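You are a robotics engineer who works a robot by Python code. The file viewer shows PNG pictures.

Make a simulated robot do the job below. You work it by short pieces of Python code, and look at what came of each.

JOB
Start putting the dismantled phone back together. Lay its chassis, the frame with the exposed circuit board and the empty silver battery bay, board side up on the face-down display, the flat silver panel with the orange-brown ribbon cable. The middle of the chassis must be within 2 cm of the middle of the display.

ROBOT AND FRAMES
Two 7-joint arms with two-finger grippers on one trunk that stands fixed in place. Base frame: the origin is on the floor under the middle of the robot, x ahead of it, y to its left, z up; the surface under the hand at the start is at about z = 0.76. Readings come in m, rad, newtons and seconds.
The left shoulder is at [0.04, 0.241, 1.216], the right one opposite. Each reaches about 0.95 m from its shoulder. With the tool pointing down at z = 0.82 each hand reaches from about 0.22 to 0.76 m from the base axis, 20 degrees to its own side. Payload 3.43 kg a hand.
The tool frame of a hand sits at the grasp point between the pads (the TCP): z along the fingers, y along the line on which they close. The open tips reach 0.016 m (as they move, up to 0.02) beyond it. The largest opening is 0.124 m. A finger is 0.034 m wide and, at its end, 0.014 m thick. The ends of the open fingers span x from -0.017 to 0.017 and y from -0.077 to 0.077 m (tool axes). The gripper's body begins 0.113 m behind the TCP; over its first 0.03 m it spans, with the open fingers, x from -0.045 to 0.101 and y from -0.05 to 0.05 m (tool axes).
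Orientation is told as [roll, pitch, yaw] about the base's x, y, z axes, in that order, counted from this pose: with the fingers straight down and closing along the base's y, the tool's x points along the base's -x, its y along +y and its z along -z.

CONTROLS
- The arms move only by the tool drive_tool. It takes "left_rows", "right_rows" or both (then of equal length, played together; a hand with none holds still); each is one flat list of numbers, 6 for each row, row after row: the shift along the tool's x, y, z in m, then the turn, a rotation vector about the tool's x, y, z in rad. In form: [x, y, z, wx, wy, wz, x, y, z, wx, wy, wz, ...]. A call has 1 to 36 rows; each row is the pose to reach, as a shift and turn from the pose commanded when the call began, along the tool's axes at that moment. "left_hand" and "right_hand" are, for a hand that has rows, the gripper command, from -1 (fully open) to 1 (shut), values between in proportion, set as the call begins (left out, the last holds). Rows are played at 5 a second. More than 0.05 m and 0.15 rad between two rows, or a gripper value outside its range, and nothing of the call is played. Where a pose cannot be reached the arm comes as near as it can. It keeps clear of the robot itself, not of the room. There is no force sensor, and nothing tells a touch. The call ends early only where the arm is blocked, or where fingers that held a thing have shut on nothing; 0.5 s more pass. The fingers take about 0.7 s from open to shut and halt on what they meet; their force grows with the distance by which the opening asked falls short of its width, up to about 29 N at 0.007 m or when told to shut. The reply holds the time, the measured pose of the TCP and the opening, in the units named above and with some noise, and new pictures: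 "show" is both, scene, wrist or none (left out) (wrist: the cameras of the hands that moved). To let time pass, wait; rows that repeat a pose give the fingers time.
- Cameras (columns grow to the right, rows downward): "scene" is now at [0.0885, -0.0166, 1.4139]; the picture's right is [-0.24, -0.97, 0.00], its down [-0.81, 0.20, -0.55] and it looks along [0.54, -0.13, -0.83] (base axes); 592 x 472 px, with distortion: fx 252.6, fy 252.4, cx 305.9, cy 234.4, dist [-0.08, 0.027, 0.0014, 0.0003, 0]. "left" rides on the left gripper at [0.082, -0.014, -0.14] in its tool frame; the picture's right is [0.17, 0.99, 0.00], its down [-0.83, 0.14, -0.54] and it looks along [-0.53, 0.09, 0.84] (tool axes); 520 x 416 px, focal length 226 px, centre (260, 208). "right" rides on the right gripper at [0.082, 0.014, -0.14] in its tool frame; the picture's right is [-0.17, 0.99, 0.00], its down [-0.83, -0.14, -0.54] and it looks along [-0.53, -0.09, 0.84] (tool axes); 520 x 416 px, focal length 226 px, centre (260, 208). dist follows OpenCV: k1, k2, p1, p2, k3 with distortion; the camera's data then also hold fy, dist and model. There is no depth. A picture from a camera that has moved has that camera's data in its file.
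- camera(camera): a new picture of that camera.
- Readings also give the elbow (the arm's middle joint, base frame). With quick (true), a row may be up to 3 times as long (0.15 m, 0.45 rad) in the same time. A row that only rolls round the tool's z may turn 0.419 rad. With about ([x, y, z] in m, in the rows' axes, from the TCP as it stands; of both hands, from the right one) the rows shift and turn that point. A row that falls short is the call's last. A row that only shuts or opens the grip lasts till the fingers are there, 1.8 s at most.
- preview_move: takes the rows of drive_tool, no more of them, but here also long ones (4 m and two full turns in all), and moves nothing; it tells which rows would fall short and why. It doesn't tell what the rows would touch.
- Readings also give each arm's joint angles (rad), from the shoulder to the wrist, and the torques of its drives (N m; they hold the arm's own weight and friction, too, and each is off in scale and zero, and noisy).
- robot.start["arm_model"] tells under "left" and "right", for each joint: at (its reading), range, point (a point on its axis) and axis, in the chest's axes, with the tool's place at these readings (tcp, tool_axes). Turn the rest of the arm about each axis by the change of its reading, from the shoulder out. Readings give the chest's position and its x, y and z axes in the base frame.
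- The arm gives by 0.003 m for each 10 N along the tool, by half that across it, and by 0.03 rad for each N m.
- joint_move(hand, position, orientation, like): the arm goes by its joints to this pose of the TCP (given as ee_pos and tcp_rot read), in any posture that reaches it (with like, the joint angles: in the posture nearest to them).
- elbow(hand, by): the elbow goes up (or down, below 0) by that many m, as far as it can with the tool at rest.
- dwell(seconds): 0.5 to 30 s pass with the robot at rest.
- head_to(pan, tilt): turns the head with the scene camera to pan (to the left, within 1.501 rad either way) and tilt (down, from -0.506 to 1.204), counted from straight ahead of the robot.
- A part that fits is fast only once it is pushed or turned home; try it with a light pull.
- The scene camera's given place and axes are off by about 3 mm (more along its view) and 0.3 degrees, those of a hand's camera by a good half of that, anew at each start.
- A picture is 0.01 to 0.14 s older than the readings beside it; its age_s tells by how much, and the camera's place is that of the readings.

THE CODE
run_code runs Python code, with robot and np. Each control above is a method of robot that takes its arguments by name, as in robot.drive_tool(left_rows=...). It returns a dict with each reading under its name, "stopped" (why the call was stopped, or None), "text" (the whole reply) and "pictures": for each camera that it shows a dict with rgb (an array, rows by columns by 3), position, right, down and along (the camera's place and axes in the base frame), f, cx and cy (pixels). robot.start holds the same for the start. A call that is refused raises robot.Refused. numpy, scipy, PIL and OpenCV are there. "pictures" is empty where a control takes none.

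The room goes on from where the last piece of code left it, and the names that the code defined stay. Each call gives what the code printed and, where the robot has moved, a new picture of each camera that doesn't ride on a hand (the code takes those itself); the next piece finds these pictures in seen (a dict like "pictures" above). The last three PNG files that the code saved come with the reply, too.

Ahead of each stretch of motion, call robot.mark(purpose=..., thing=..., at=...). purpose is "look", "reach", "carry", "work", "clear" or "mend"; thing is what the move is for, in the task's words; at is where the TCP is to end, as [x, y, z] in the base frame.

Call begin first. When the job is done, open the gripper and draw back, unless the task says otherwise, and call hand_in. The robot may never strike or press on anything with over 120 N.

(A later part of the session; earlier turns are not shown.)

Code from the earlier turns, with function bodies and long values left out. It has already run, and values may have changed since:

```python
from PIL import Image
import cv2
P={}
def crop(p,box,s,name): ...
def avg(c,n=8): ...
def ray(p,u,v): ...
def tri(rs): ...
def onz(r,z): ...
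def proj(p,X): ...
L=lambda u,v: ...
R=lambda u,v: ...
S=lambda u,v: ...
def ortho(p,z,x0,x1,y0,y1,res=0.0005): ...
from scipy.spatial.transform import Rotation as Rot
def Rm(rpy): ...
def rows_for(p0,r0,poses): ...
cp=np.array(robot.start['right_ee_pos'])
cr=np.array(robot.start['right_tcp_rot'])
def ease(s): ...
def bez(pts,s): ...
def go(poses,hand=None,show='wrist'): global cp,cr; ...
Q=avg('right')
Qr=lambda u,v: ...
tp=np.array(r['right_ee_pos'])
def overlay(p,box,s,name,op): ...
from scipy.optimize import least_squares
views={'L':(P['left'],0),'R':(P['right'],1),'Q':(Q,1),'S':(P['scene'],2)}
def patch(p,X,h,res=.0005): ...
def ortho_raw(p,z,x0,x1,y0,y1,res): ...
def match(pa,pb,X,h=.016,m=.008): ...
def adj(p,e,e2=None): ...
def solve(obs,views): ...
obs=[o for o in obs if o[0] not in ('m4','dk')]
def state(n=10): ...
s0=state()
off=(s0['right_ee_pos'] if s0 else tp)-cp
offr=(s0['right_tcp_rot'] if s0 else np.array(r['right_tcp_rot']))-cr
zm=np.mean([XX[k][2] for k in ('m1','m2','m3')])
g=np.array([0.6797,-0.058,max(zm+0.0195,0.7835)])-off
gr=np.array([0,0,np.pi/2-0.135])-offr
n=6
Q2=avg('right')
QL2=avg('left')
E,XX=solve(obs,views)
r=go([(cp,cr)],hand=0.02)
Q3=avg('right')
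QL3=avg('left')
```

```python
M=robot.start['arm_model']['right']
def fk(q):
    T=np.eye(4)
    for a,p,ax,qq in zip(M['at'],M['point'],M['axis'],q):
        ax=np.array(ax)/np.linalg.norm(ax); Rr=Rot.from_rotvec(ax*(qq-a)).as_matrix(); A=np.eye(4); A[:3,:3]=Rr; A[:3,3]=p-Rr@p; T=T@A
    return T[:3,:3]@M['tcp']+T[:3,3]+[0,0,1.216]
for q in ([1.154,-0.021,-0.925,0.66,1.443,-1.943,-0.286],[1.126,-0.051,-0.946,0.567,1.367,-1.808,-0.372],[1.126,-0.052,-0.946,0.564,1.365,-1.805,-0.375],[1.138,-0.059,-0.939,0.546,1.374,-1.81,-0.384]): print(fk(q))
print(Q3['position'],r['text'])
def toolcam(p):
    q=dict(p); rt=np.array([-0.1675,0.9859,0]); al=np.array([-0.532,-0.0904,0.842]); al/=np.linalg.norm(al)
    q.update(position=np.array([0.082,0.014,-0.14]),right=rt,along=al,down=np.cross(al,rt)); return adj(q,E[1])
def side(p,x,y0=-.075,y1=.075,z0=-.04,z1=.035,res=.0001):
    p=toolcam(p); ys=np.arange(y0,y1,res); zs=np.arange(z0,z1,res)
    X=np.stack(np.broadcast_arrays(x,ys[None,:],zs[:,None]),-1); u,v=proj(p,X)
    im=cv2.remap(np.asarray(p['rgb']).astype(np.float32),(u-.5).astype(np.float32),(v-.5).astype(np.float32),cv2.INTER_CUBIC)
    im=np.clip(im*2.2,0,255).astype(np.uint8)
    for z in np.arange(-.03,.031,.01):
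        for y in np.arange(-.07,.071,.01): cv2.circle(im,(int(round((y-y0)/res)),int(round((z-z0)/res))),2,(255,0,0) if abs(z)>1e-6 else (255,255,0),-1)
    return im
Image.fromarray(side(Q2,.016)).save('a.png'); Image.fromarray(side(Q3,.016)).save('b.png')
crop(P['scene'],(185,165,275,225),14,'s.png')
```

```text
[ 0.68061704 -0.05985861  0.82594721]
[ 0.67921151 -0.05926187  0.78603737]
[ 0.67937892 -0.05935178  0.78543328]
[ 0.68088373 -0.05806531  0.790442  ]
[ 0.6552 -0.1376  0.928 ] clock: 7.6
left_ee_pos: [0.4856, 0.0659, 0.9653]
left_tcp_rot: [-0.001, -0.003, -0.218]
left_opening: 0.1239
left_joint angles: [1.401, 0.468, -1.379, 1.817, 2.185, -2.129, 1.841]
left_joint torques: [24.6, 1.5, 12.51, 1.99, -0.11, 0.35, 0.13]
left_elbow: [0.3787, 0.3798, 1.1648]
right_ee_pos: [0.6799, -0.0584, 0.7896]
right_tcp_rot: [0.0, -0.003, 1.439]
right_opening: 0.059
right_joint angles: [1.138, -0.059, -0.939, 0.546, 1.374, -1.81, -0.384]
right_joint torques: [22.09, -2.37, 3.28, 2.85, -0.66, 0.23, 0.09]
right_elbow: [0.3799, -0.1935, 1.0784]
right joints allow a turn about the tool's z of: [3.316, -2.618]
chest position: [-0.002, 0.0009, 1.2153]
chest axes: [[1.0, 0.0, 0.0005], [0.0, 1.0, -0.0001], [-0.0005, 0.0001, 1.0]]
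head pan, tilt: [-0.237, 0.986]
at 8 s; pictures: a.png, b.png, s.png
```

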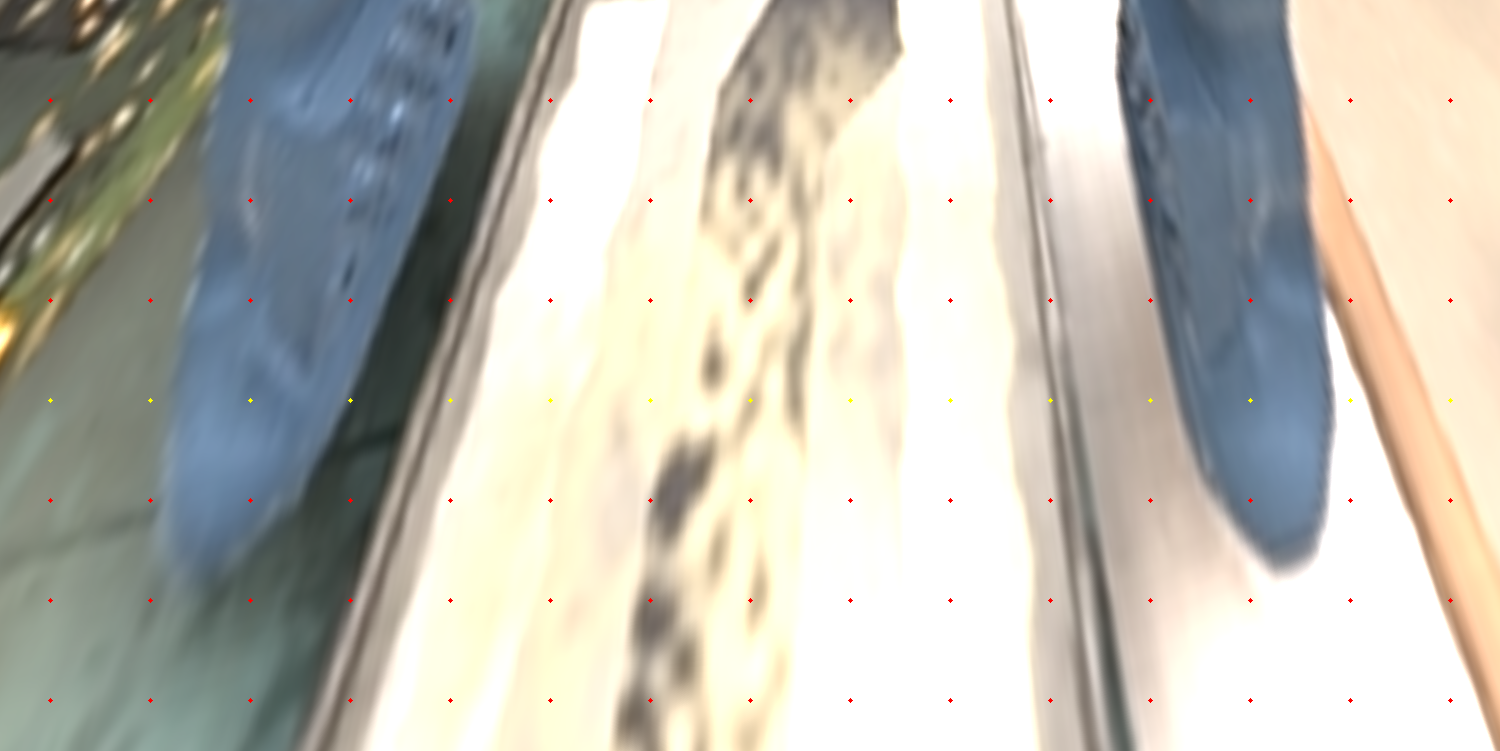

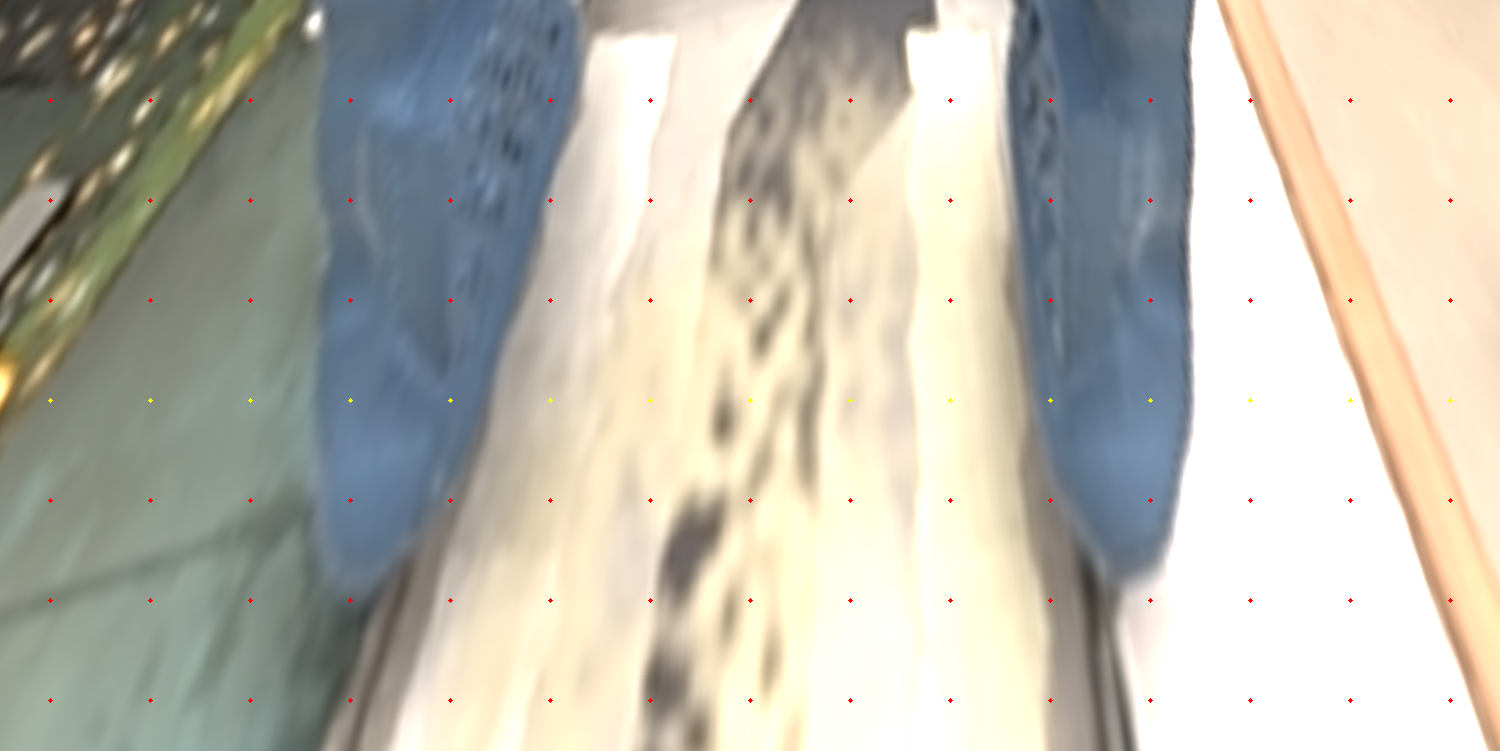

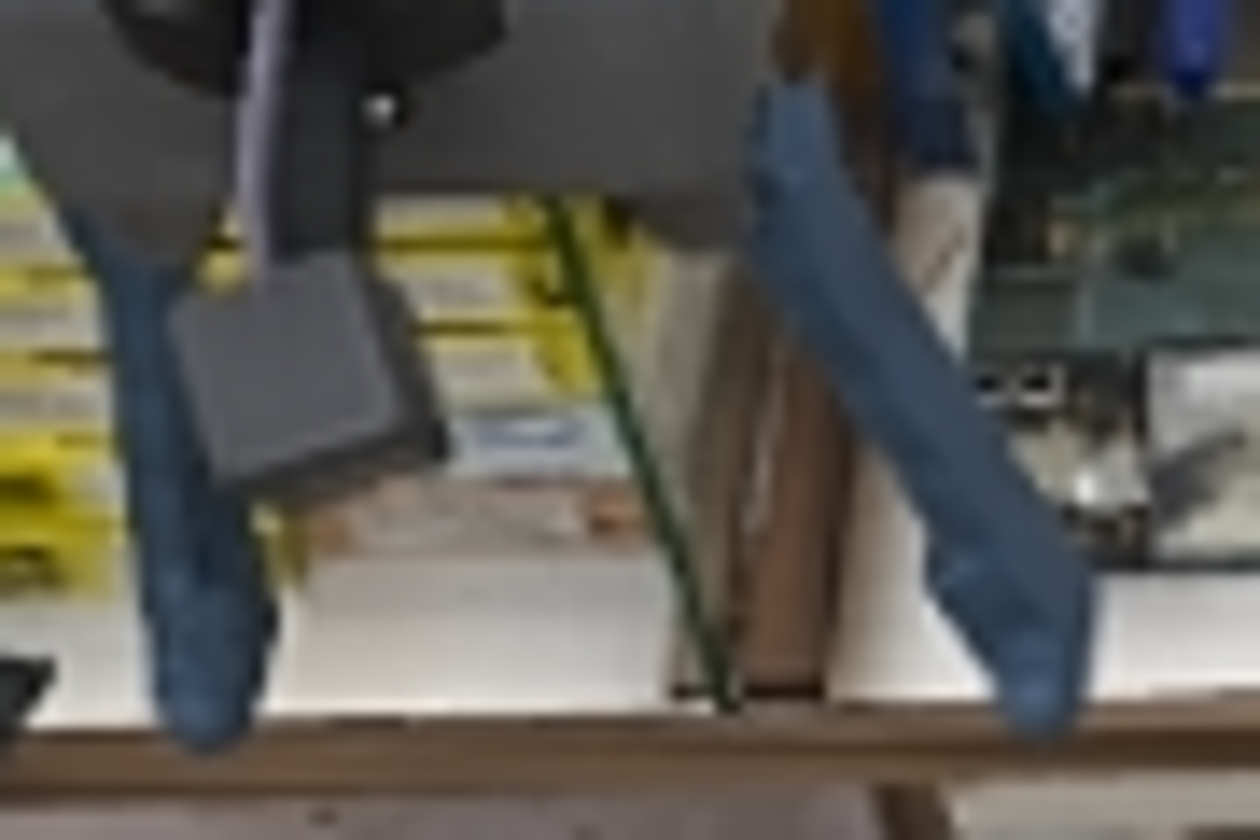

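```python
def gray(p): return cv2.cvtColor(np.asarray(p['rgb']).astype(np.float32),cv2.COLOR_RGB2GRAY)
def submatch(pa,pb,X,h=.008,m=.005,res=.00025,sg=1.5):
    def pt(p,h):
        g=cv2.cvtColor(ortho_raw(p,X[2],X[0]-h,X[0]+h,X[1]-h,X[1]+h,res),cv2.COLOR_RGB2GRAY)
        return cv2.GaussianBlur(g,(0,0),sg)-cv2.GaussianBlur(g,(0,0),16)
    c=cv2.matchTemplate(pt(pb,h+m),pt(pa,h),cv2.TM_CCOEFF_NORMED); i,j=np.unravel_index(c.argmax(),c.shape)
    if min(i,j)==0 or max(i,j)==c.shape[0]-1: return X,0
    f=lambda a,b,d:(a-d)/(2*(a-2*b+d))
    return X+np.array([m-(i+f(*c[i-1:i+2,j]))*res,m-(j+f(*c[i,j-1:j+2]))*res,0]),c.max()
A2=adj(Q2,E[1])
matpts=[np.array([x,y,.764]) for x,y in [(.73,-.1),(.75,-.1),(.77,-.1),(.73,-.125),(.75,-.125),(.77,-.125),(.73,-.15),(.75,-.15),(.77,-.15),(.71,-.155),(.69,-.155),(.67,-.152),(.65,-.15),(.71,-.17),(.74,-.17),(.787,-.12)]]
def pnp(p0,Xs,uvs):
    f=lambda e:(np.array(proj(adj(p0,e),np.array(Xs))).T-uvs).ravel()
    so=least_squares(f,np.zeros(6)); return adj(p0,so.x),np.std(so.fun)
chp=[XX[k] for k in 'ABCEFI']+[np.array([.693,-.128,.772]),np.array([.672,-.1325,.772]),np.array([.683,-.075,.767])]
cams={}
for nm,q in (('Q3',Q3),('Q',Q)):
    B=adj(q,E[1])
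    for lab,pts in (('mat',matpts),('chassis',chp),('all',matpts+chp)):
        Xs=[];uv=[]
        for X in pts:
            Y,c=submatch(A2,B,X,h=.006)
            if c>.8: Xs.append(X); uv.append(proj(B,Y))
        c,e=pnp(B,Xs,np.array(uv)); print(nm,lab,len(Xs),(c['position']-A2['position']).round(4),round(e,3)); cams[nm]=c
for nm,a,b in (('far rail',(286,608),(606,335)),('near rail',(822,516),(874,286))):
    print(nm,tri([ray(A2,130+a[0]/5,a[1]/5),ray(cams['Q'],b[0]/3,b[1]/3)]))
def cropg(p,box,s):
    im=Image.fromarray((255*(np.asarray(p['rgb'])/255.)**0.6).astype(np.uint8)).crop(box); return np.array(im.resize((im.width*s,im.height*s),Image.BICUBIC))
Image.fromarray(np.hstack([cropg(q,(170,212,220,290),12) for q in (QL2,QL3)])).save('l.png')
S3=avg('scene'); Image.fromarray(cropg(S3,(250,160,310,215),16)).save('s.png')
Image.fromarray(cropg(Q3,(175,140,345,240),9)).save('r.png')
```

```text
Q3 mat 14 [ 0.0023 -0.0002  0.0044] 0.065
Q3 chassis 9 [0.0035 0.0025 0.0074] 0.416
Q3 all 23 [ 0.0033 -0.0006  0.0043] 0.355
Q mat 15 [ 0.0043 -0.0007  0.0406] 0.097
Q chassis 9 [ 0.0048 -0.0028  0.0389] 0.128
Q all 24 [ 0.0026 -0.0011  0.0395] 0.137
far rail (array([ 0.71030356, -0.11932951,  0.76222748]), [0.0001, 0.0001])
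near rail (array([ 0.6391362 , -0.11320827,  0.78637894]), [0.0006, 0.0006])
at 8 s; pictures: l.png, s.png, r.png
```

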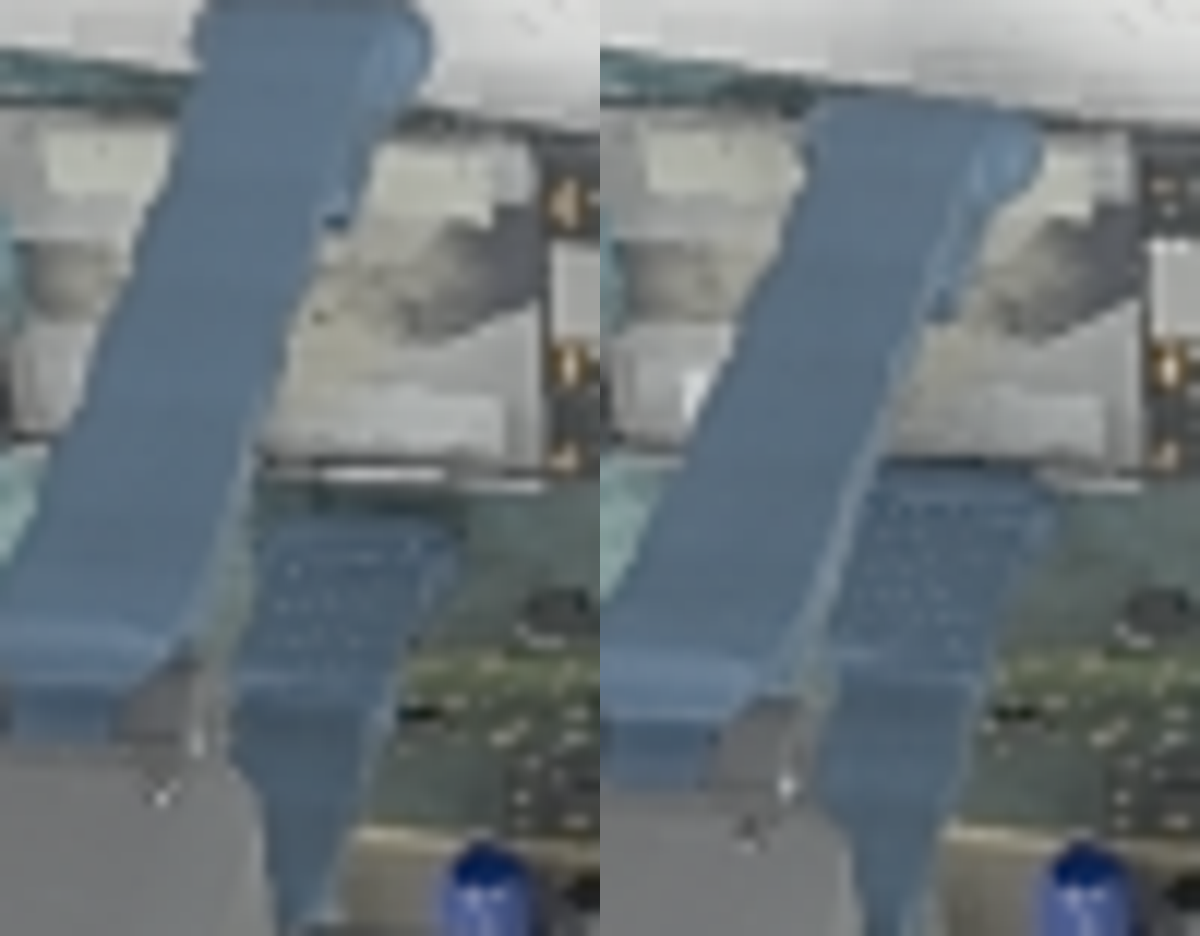

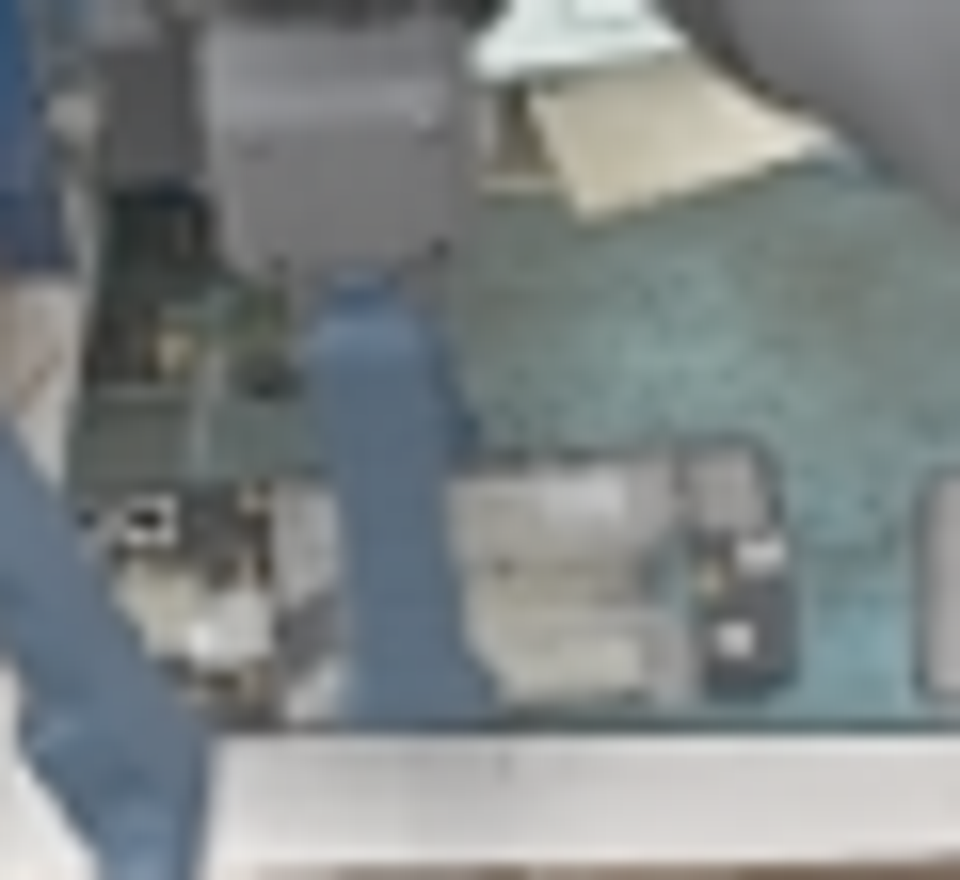

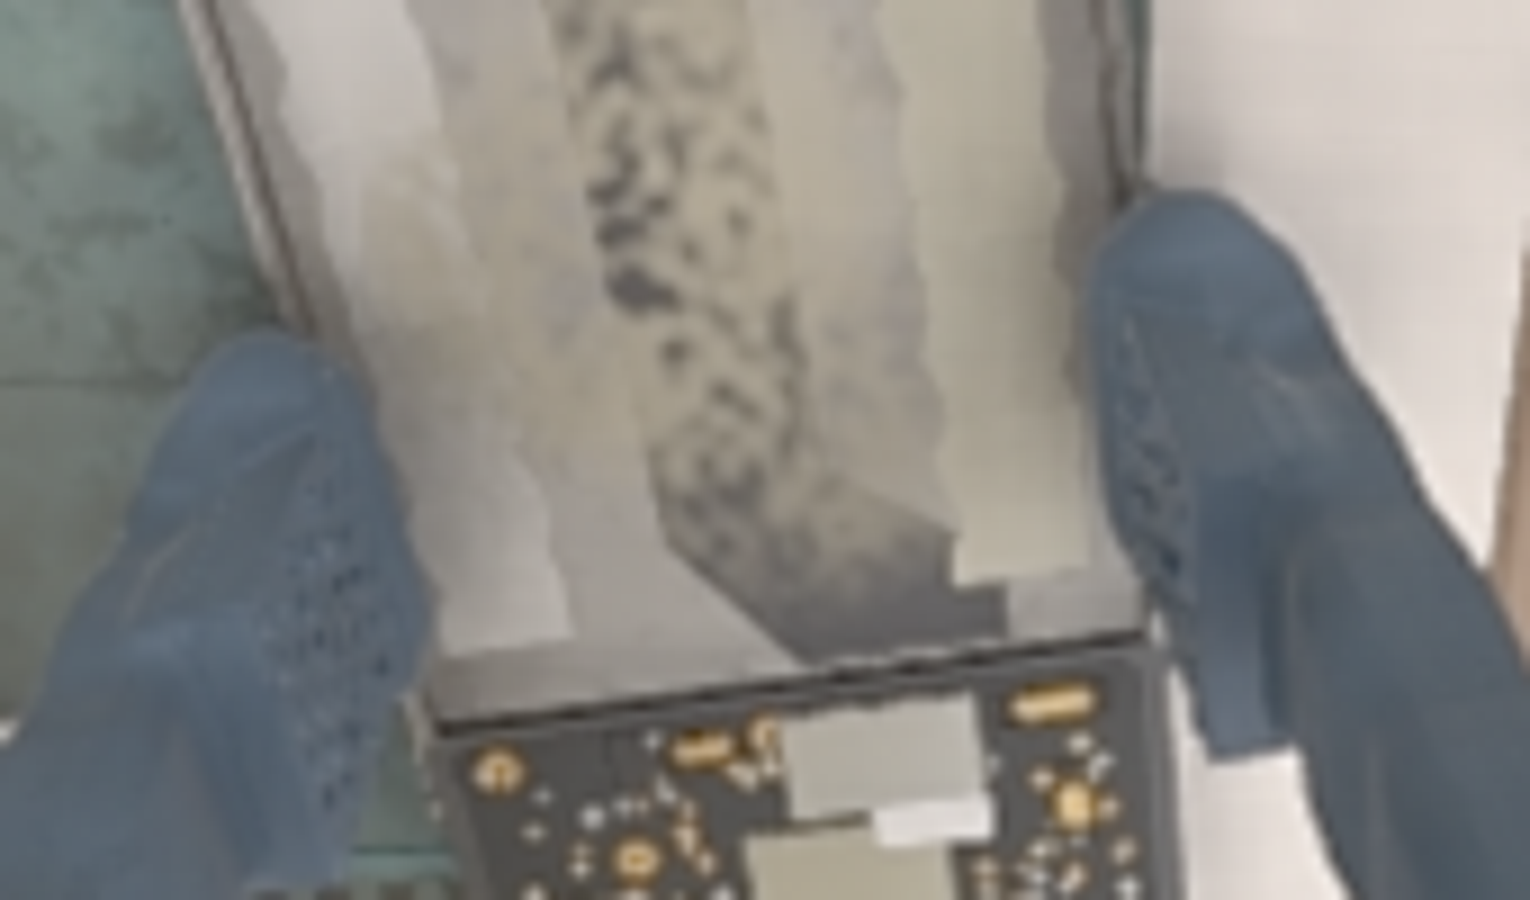

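```python
robot.mark(purpose='mend',thing='phone chassis',at=[0.6795,-0.0585,0.782])
r=go([(cp+[0,0,-0.001],cr),(cp+[0,0,-0.003],cr),(cp+[0,0,-0.004],cr)],hand=-0.25,show='none')
print(cp,fk(r['right_joint angles']))
Q4=avg('right'); Image.fromarray(cropg(Q4,(175,140,345,240),9)).save('r.png')
QL4=avg('left'); Image.fromarray(np.hstack([cropg(q,(170,212,220,290),12) for q in (QL2,QL4)])).save('l.png')
def campose(q):
    B=adj(q,E[1]); Xs=[];uv=[]
    for X in matpts:
        Y,c=submatch(A2,B,X,h=.006)
        if c>.8: Xs.append(X); uv.append(proj(B,Y))
    c,e=pnp(B,Xs,np.array(uv)); print(len(Xs),(c['position']-A2['position']).round(4),round(e,3)); return c
C4=campose(Q4)
```

```text
None {'clock': 8.6, 'right_ee_pos': [0.681, -0.0594, 0.7819], 'right_tcp_rot': [-0.007, -0.001, 1.438], 'right_opening': 0.0766, 'right_joint angles': [1.129, -0.059, -0.946, 0.538, 1.358, -1.784, -0.396], 'right_joint torques': [23.25, -3.45, 3.82, 4.33, 0.05, 0.27, 0.1], 'right_elbow': [0.3813, -0.1934, 1.0787], "right joints allow a turn about the tool's z of": [3.316, -2.618]}
[ 0.6789    -0.0589     0.7796879] [ 0.6806409  -0.06017765  0.78198048]
15 [ 0.0027 -0.0007 -0.0018] 0.119
at 9 s; pictures: scene, r.png, l.png
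```

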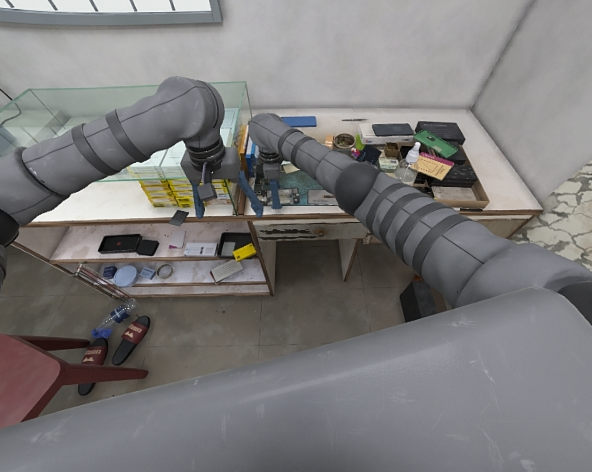

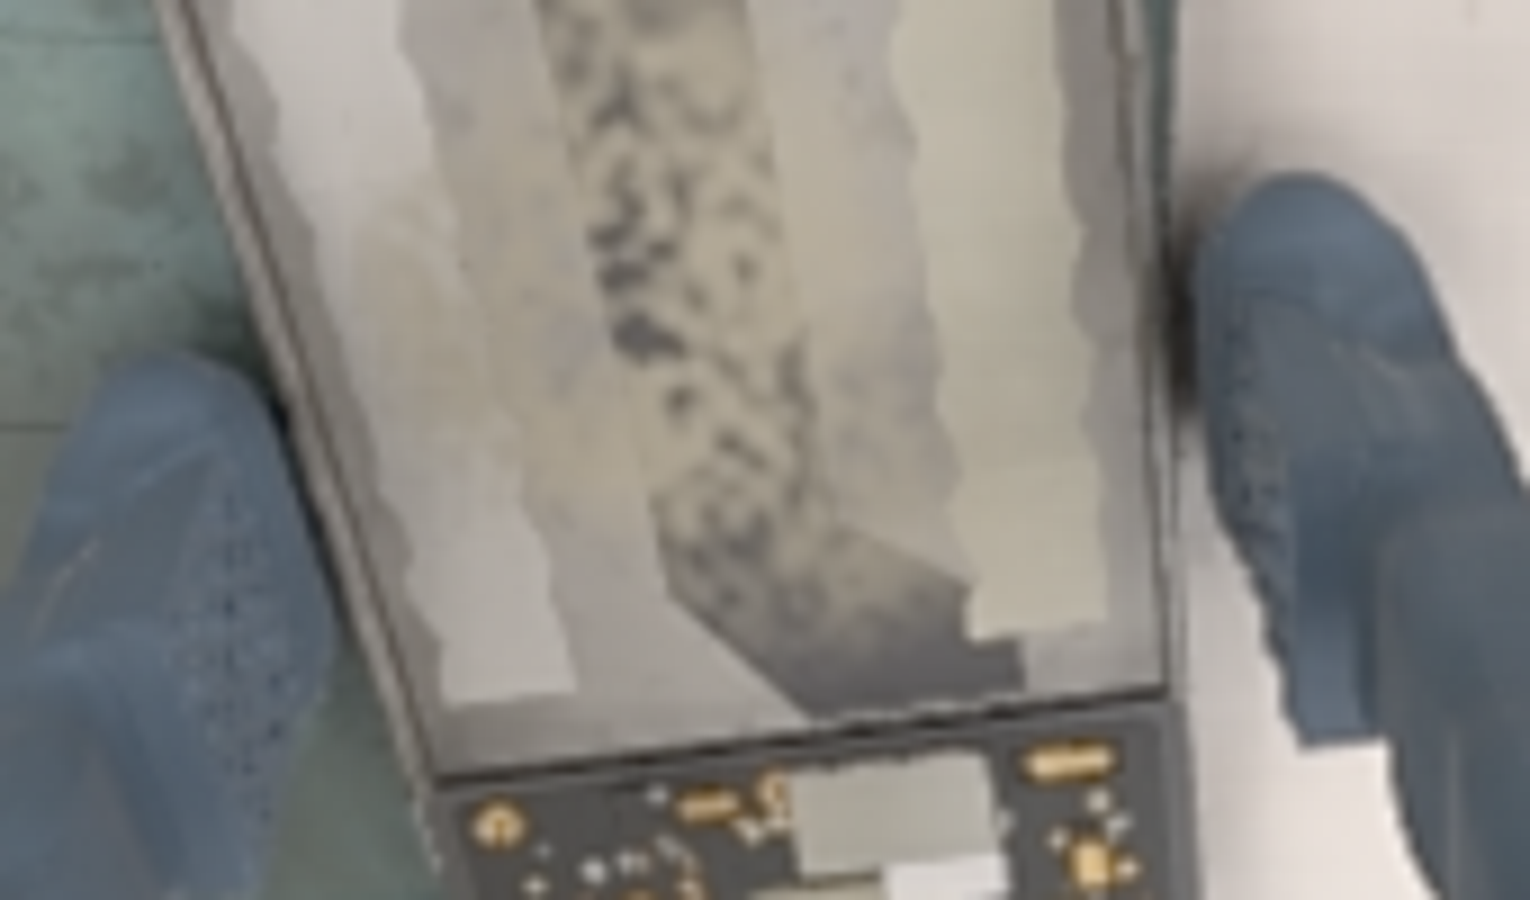

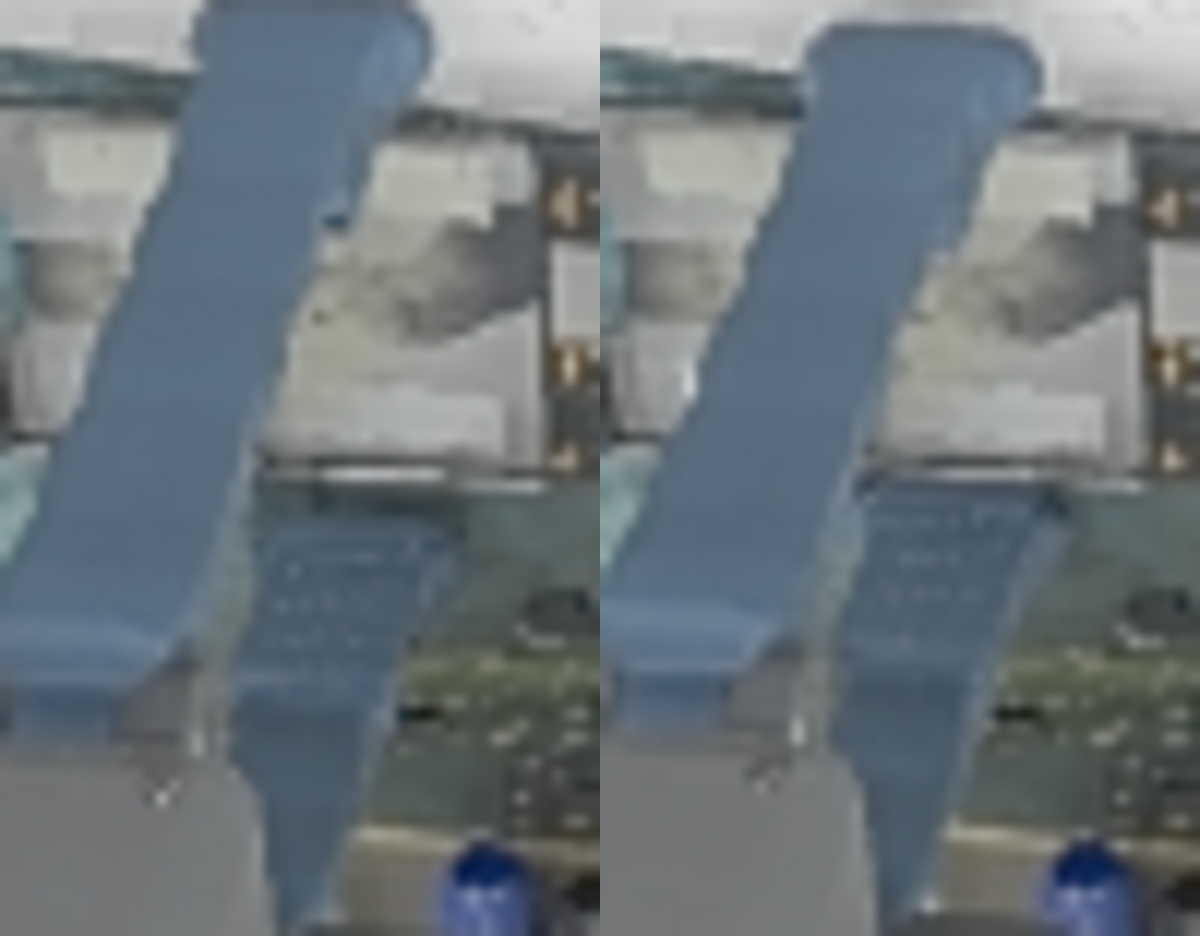

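```python
robot.mark(purpose='reach',thing='phone chassis',at=[0.680,-0.059,0.782])
r=go([(cp,cr)],hand=-0.04,show='none')
print(cp,fk(r['right_joint angles']))
Q5=avg('right'); Image.fromarray(cropg(Q5,(175,140,345,240),9)).save('r.png')
QL5=avg('left'); Image.fromarray(np.hstack([cropg(q,(170,212,220,290),12) for q in (QL4,QL5)])).save('l.png')
C5=campose(Q5)
```

```text
None {'clock': 9.6, 'right_ee_pos': [0.6814, -0.0591, 0.7868], 'right_tcp_rot': [-0.022, -0.001, 1.437], 'right_opening': 0.0681, 'right_joint angles': [1.122, -0.047, -0.948, 0.581, 1.354, -1.796, -0.37], 'right_joint torques': [18.49, -2.65, 3.14, 2.08, -0.33, 1.1, 0.07], 'right_elbow': [0.3787, -0.1996, 1.0765], "right joints allow a turn about the tool's z of": [3.316, -2.618]}
[ 0.6789    -0.0589     0.7796879] [ 0.6817529  -0.05850403  0.78614982]
15 [0.0007 0.0003 0.0021] 0.1
at 10 s; pictures: scene, r.png, l.png
```

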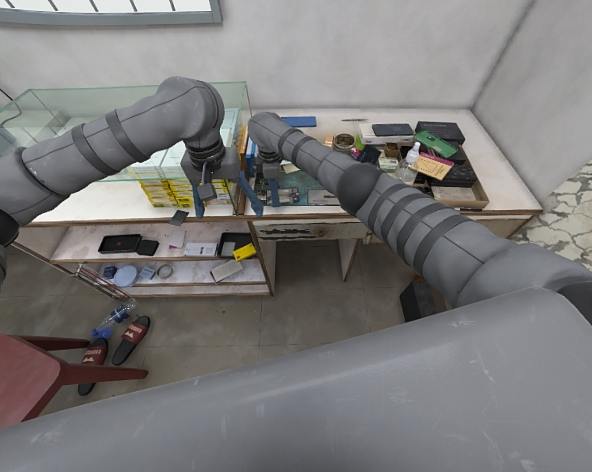

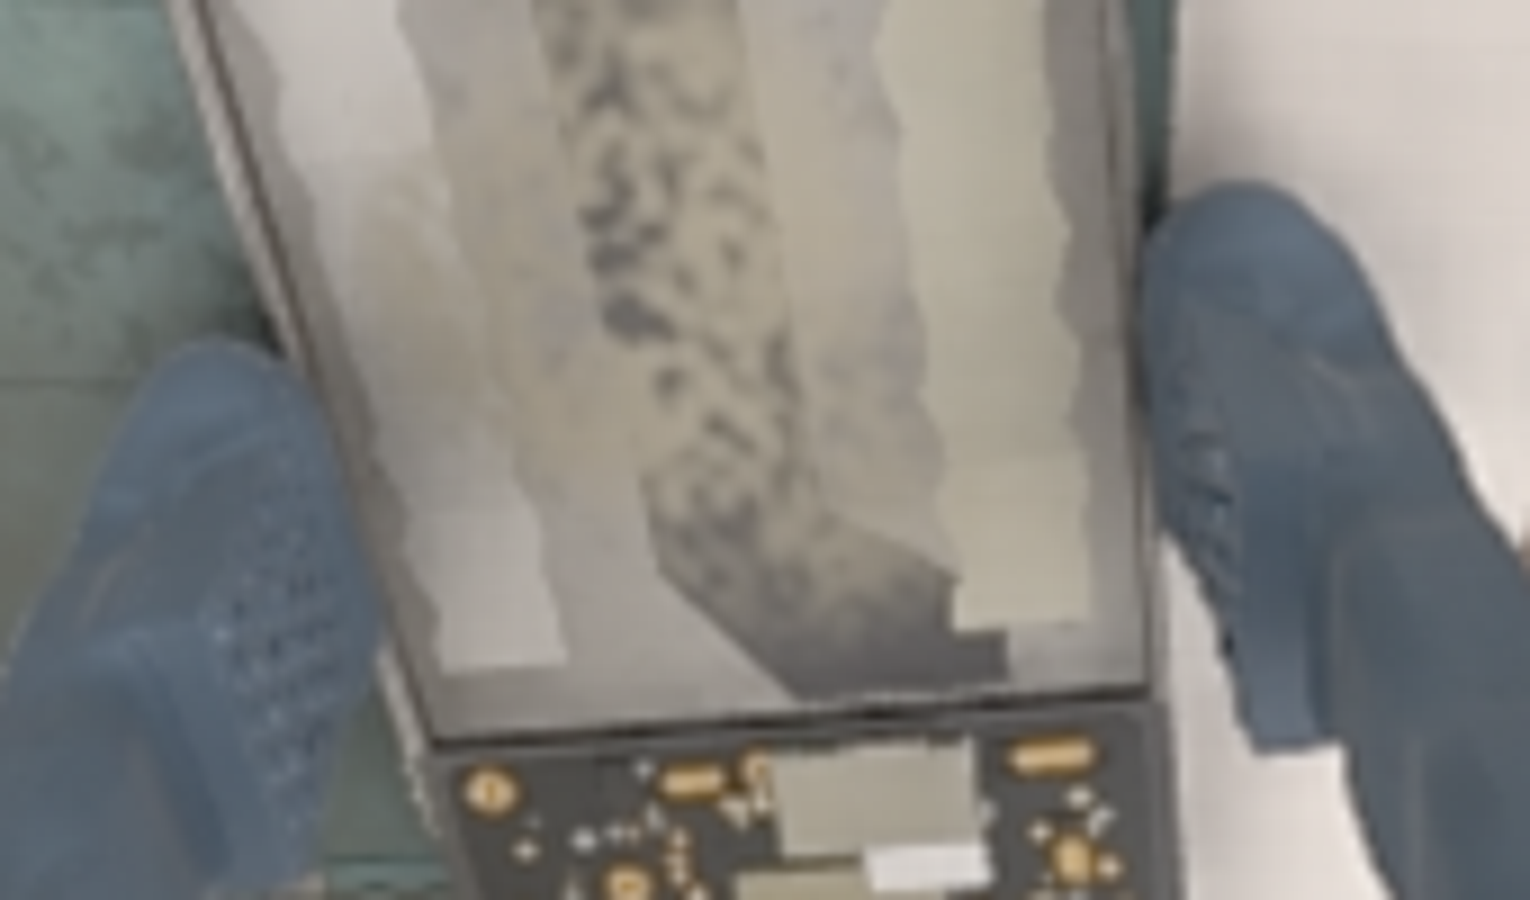

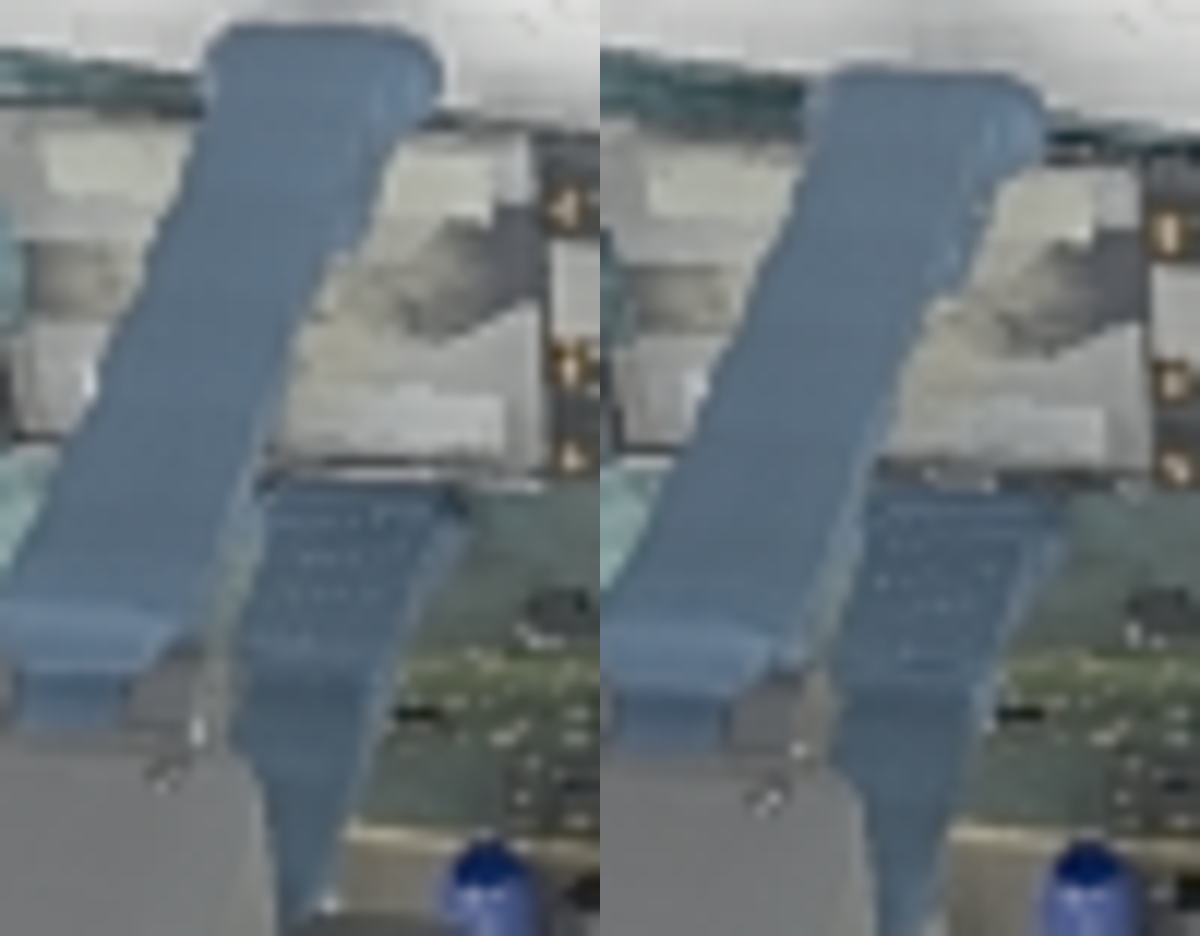

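```python
Image.fromarray(np.hstack([cropg(q,(150,40,350,280),4) for q in (Q4,Q5)])).save('r.png')
Image.fromarray(np.vstack([cropg(q,(145,205,255,265),11) for q in (QL4,QL5)])).save('l.png')
def track(pa,pb,uv,h=6,m=12,guess=(0,0)):
    a=cv2.getRectSubPix(gray(pa),(2*h+1,2*h+1),(float(uv[0]-.5),float(uv[1]-.5)))
    b=cv2.getRectSubPix(gray(pb),(2*(h+m)+1,)*2,(float(uv[0]-.5+guess[0]),float(uv[1]-.5+guess[1])))
    c=cv2.matchTemplate(b,a,cv2.TM_CCOEFF_NORMED); i,j=np.unravel_index(c.argmax(),c.shape)
    if min(i,j)==0 or max(i,j)==2*m: return None,0
    f=lambda a,b,d:(a-d)/(2*(a-2*b+d))
    return np.array(uv)+guess+[j+f(*c[i,j-1:j+2])-m,i+f(*c[i-1:i+2,j])-m],c.max()
c0=np.array([0.6798,-0.0582,0.764])
chp2=chp+[np.array([.6637,.0205,.770]),np.array([.6612,-.020,.770])]
def chpose(pairs,x0=np.zeros(6)):
    data=[]
    for ca,cb in pairs:
        for X in chp2:
            uv=np.array(proj(ca,X)); gs=np.array(proj(cb,c0+x0[:3]+Rot.from_rotvec(x0[3:]).apply(X-c0)))-uv
            w,c=track(ca,cb,uv,guess=gs,m=8)
            if c>.75: data.append((cb,X,w))
    f=lambda x:np.concatenate([np.array(proj(cb,c0+x[:3]+Rot.from_rotvec(x[3:]).apply(X-c0)))-w for cb,X,w in data])
    so=least_squares(f,x0,loss='soft_l1',f_scale=.3,x_scale=[.001]*3+[.01]*3); print(len(data),so.x.round(4),np.median(abs(so.fun)).round(2)); return so.x
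for C,ql in ((C4,QL4),(C5,QL5)):
    x=chpose([(A2,C),(adj(QL2,E[0]),dict(adj(QL2,E[0]),rgb=ql['rgb']))])
```

```text
22 [-0.0002  0.0002  0.0007  0.0064  0.0087  0.0029] 0.12
22 [ 0.0015  0.0007  0.0023  0.0133  0.0637 -0.0011] 0.13
at 10 s; pictures: r.png, l.png
```

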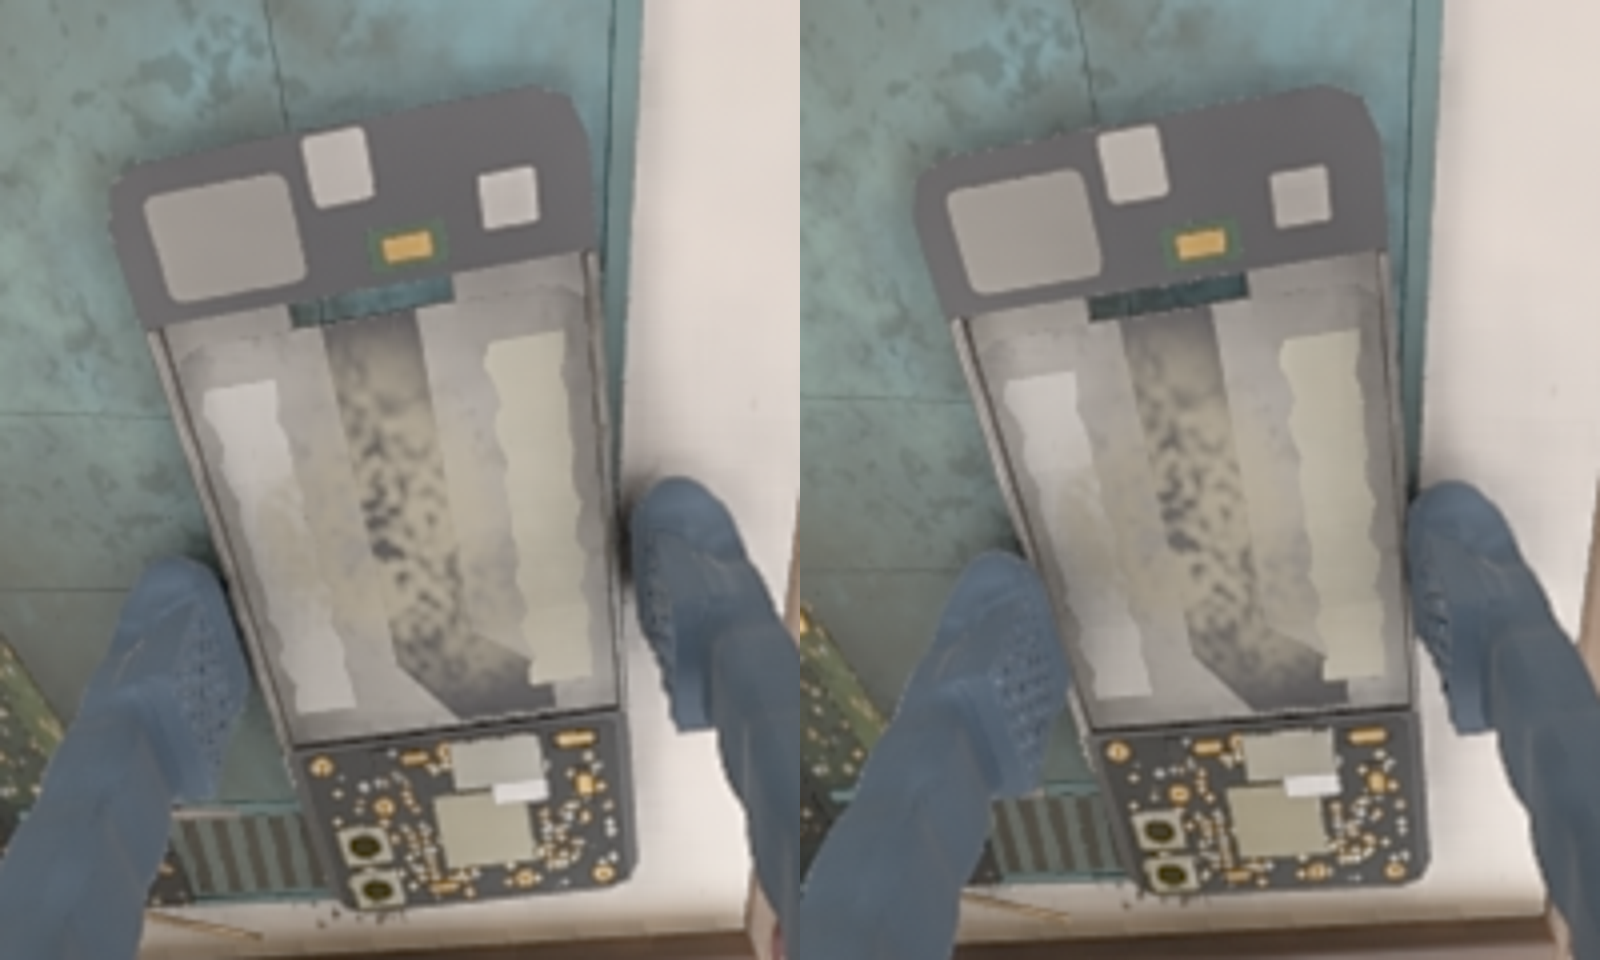

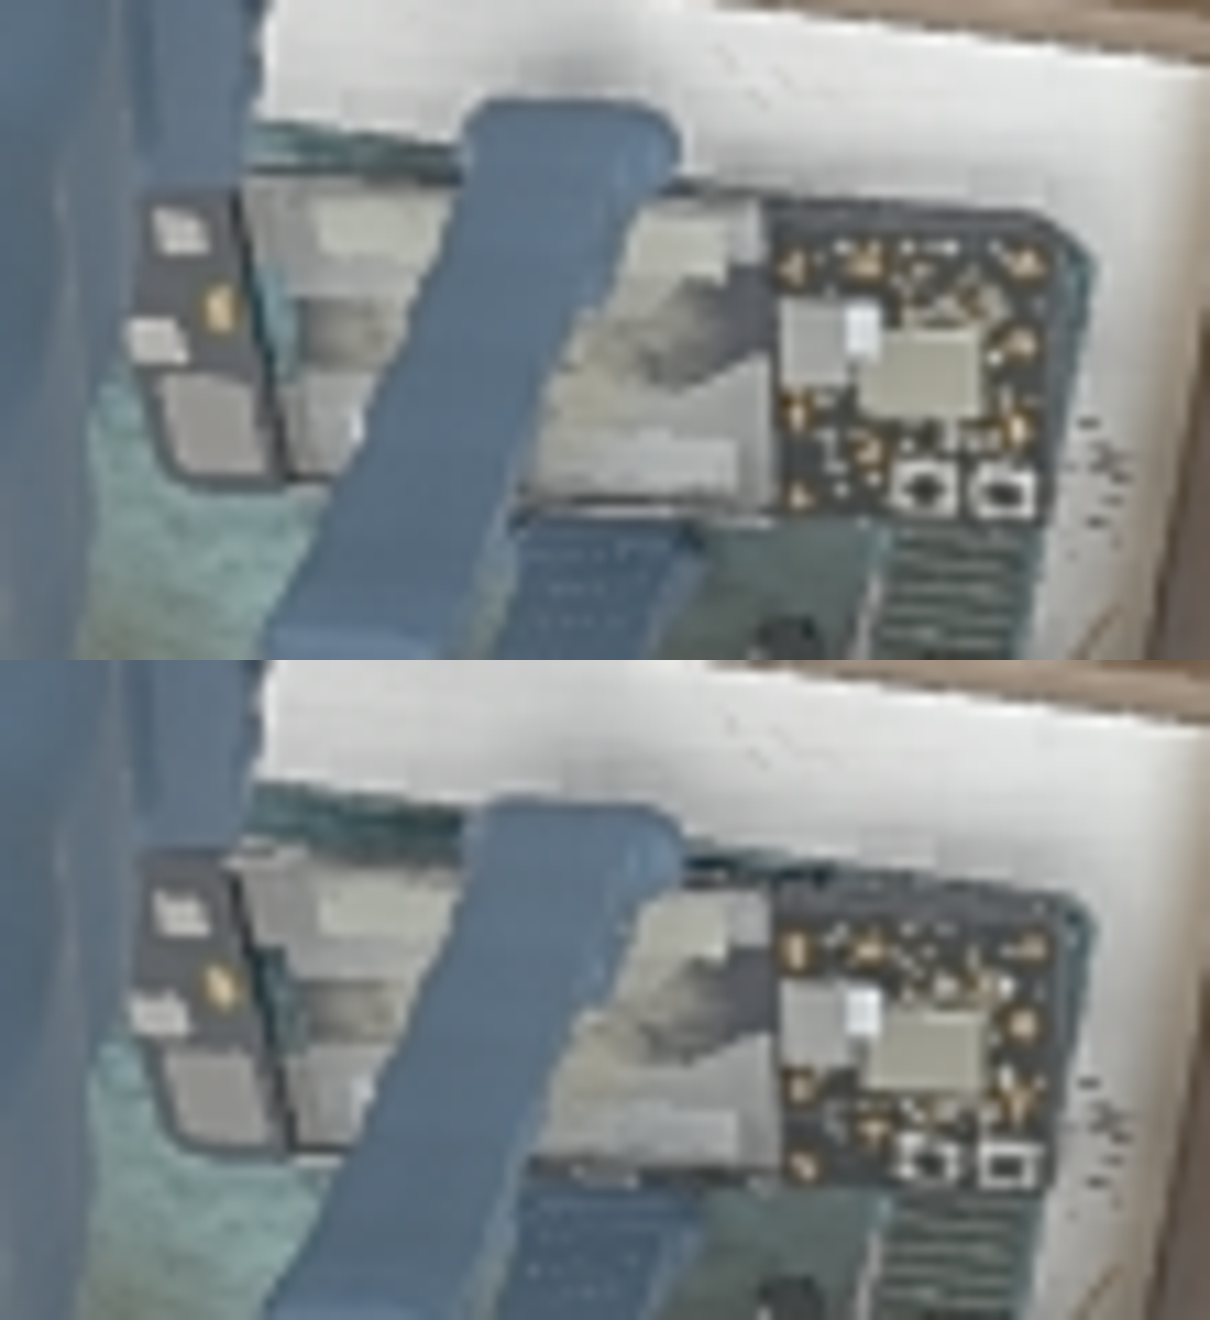

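```python
def cg(p,c,h=22,s=9):
    a=cv2.getRectSubPix(np.asarray(p['rgb']).astype(np.float32),(2*h,2*h),c); a=cv2.resize(a,None,fx=s,fy=s,interpolation=cv2.INTER_CUBIC)
    return (255*np.clip(a/130,0,1)**.6).astype(np.uint8)
top=np.hstack([cg(q,c) for q,c in ((Q2,(186,191)),(Q4,(195,189)),(Q5,(200,188)),(Q3,(205,187)))])
bot=np.hstack([cg(q,c) for q,c in ((Q2,(326,168)),(Q4,(316,169)),(Q5,(310,170)),(Q3,(304,171)))])
Image.fromarray(np.vstack([top,bot])).save('r.png')
def jac(q):
    T=np.eye(4); A=[]
    for a,p,ax,qq in zip(M['at'],M['point'],M['axis'],q):
        ax=np.array(ax)/np.linalg.norm(ax); A.append((T[:3,:3]@p+T[:3,3],T[:3,:3]@ax))
        Rr=Rot.from_rotvec(ax*(qq-a)).as_matrix(); B=np.eye(4); B[:3,:3]=Rr; B[:3,3]=p-Rr@p; T=T@B
    t=T[:3,:3]@M['tcp']+T[:3,3]
    return np.array([np.r_[np.cross(ax,t-p),ax] for p,ax in A]).T
J=jac(r['right_joint angles']); print(J.round(2))
t0=np.array([26.93,-3.65,4.6,5.05,-0.11,-0.17,0.145])
for t in ([22.09,-2.37,3.28,2.85,-0.66,0.23,0.09],[23.25,-3.45,3.82,4.33,0.05,0.27,0.1],r['right_joint torques']):
    W=1/np.array([.5,.5,.3,.3,.08,.08,.08]); print(np.linalg.lstsq((J.T*W[:,None])[:,:3],-(np.array(t)-t0)*W,rcond=None)[0].round(1),np.linalg.lstsq((J.T*W[:,None]),-(np.array(t)-t0)*W,rcond=None)[0].round(2))
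```

```text
[[ 0.43  0.16  0.06  0.07 -0.12  0.1  -0.  ]
 [ 0.   -0.76  0.11  0.33  0.21  0.19  0.  ]
 [ 0.64 -0.08  0.13  0.23 -0.    0.   -0.  ]
 [ 0.   -0.43  0.9   0.38  0.87  0.77  0.02]
 [-1.    0.    0.05 -0.58  0.48 -0.42 -0.  ]
 [ 0.   -0.9  -0.43  0.72 -0.06 -0.48 -1.  ]]
[-4.5  0.1 10.6] [-7.03 -1.18 11.39  0.33 -0.58 -0.05]
[-1.7 -1.5  6.7] [ 3.95  0.86  5.42 -0.6   1.38 -0.06]
[-7.6 -2.8 18.3] [-8.65 -2.19 18.45 -0.2  -0.24 -0.08]
at 10 s; pictures: r.png
```

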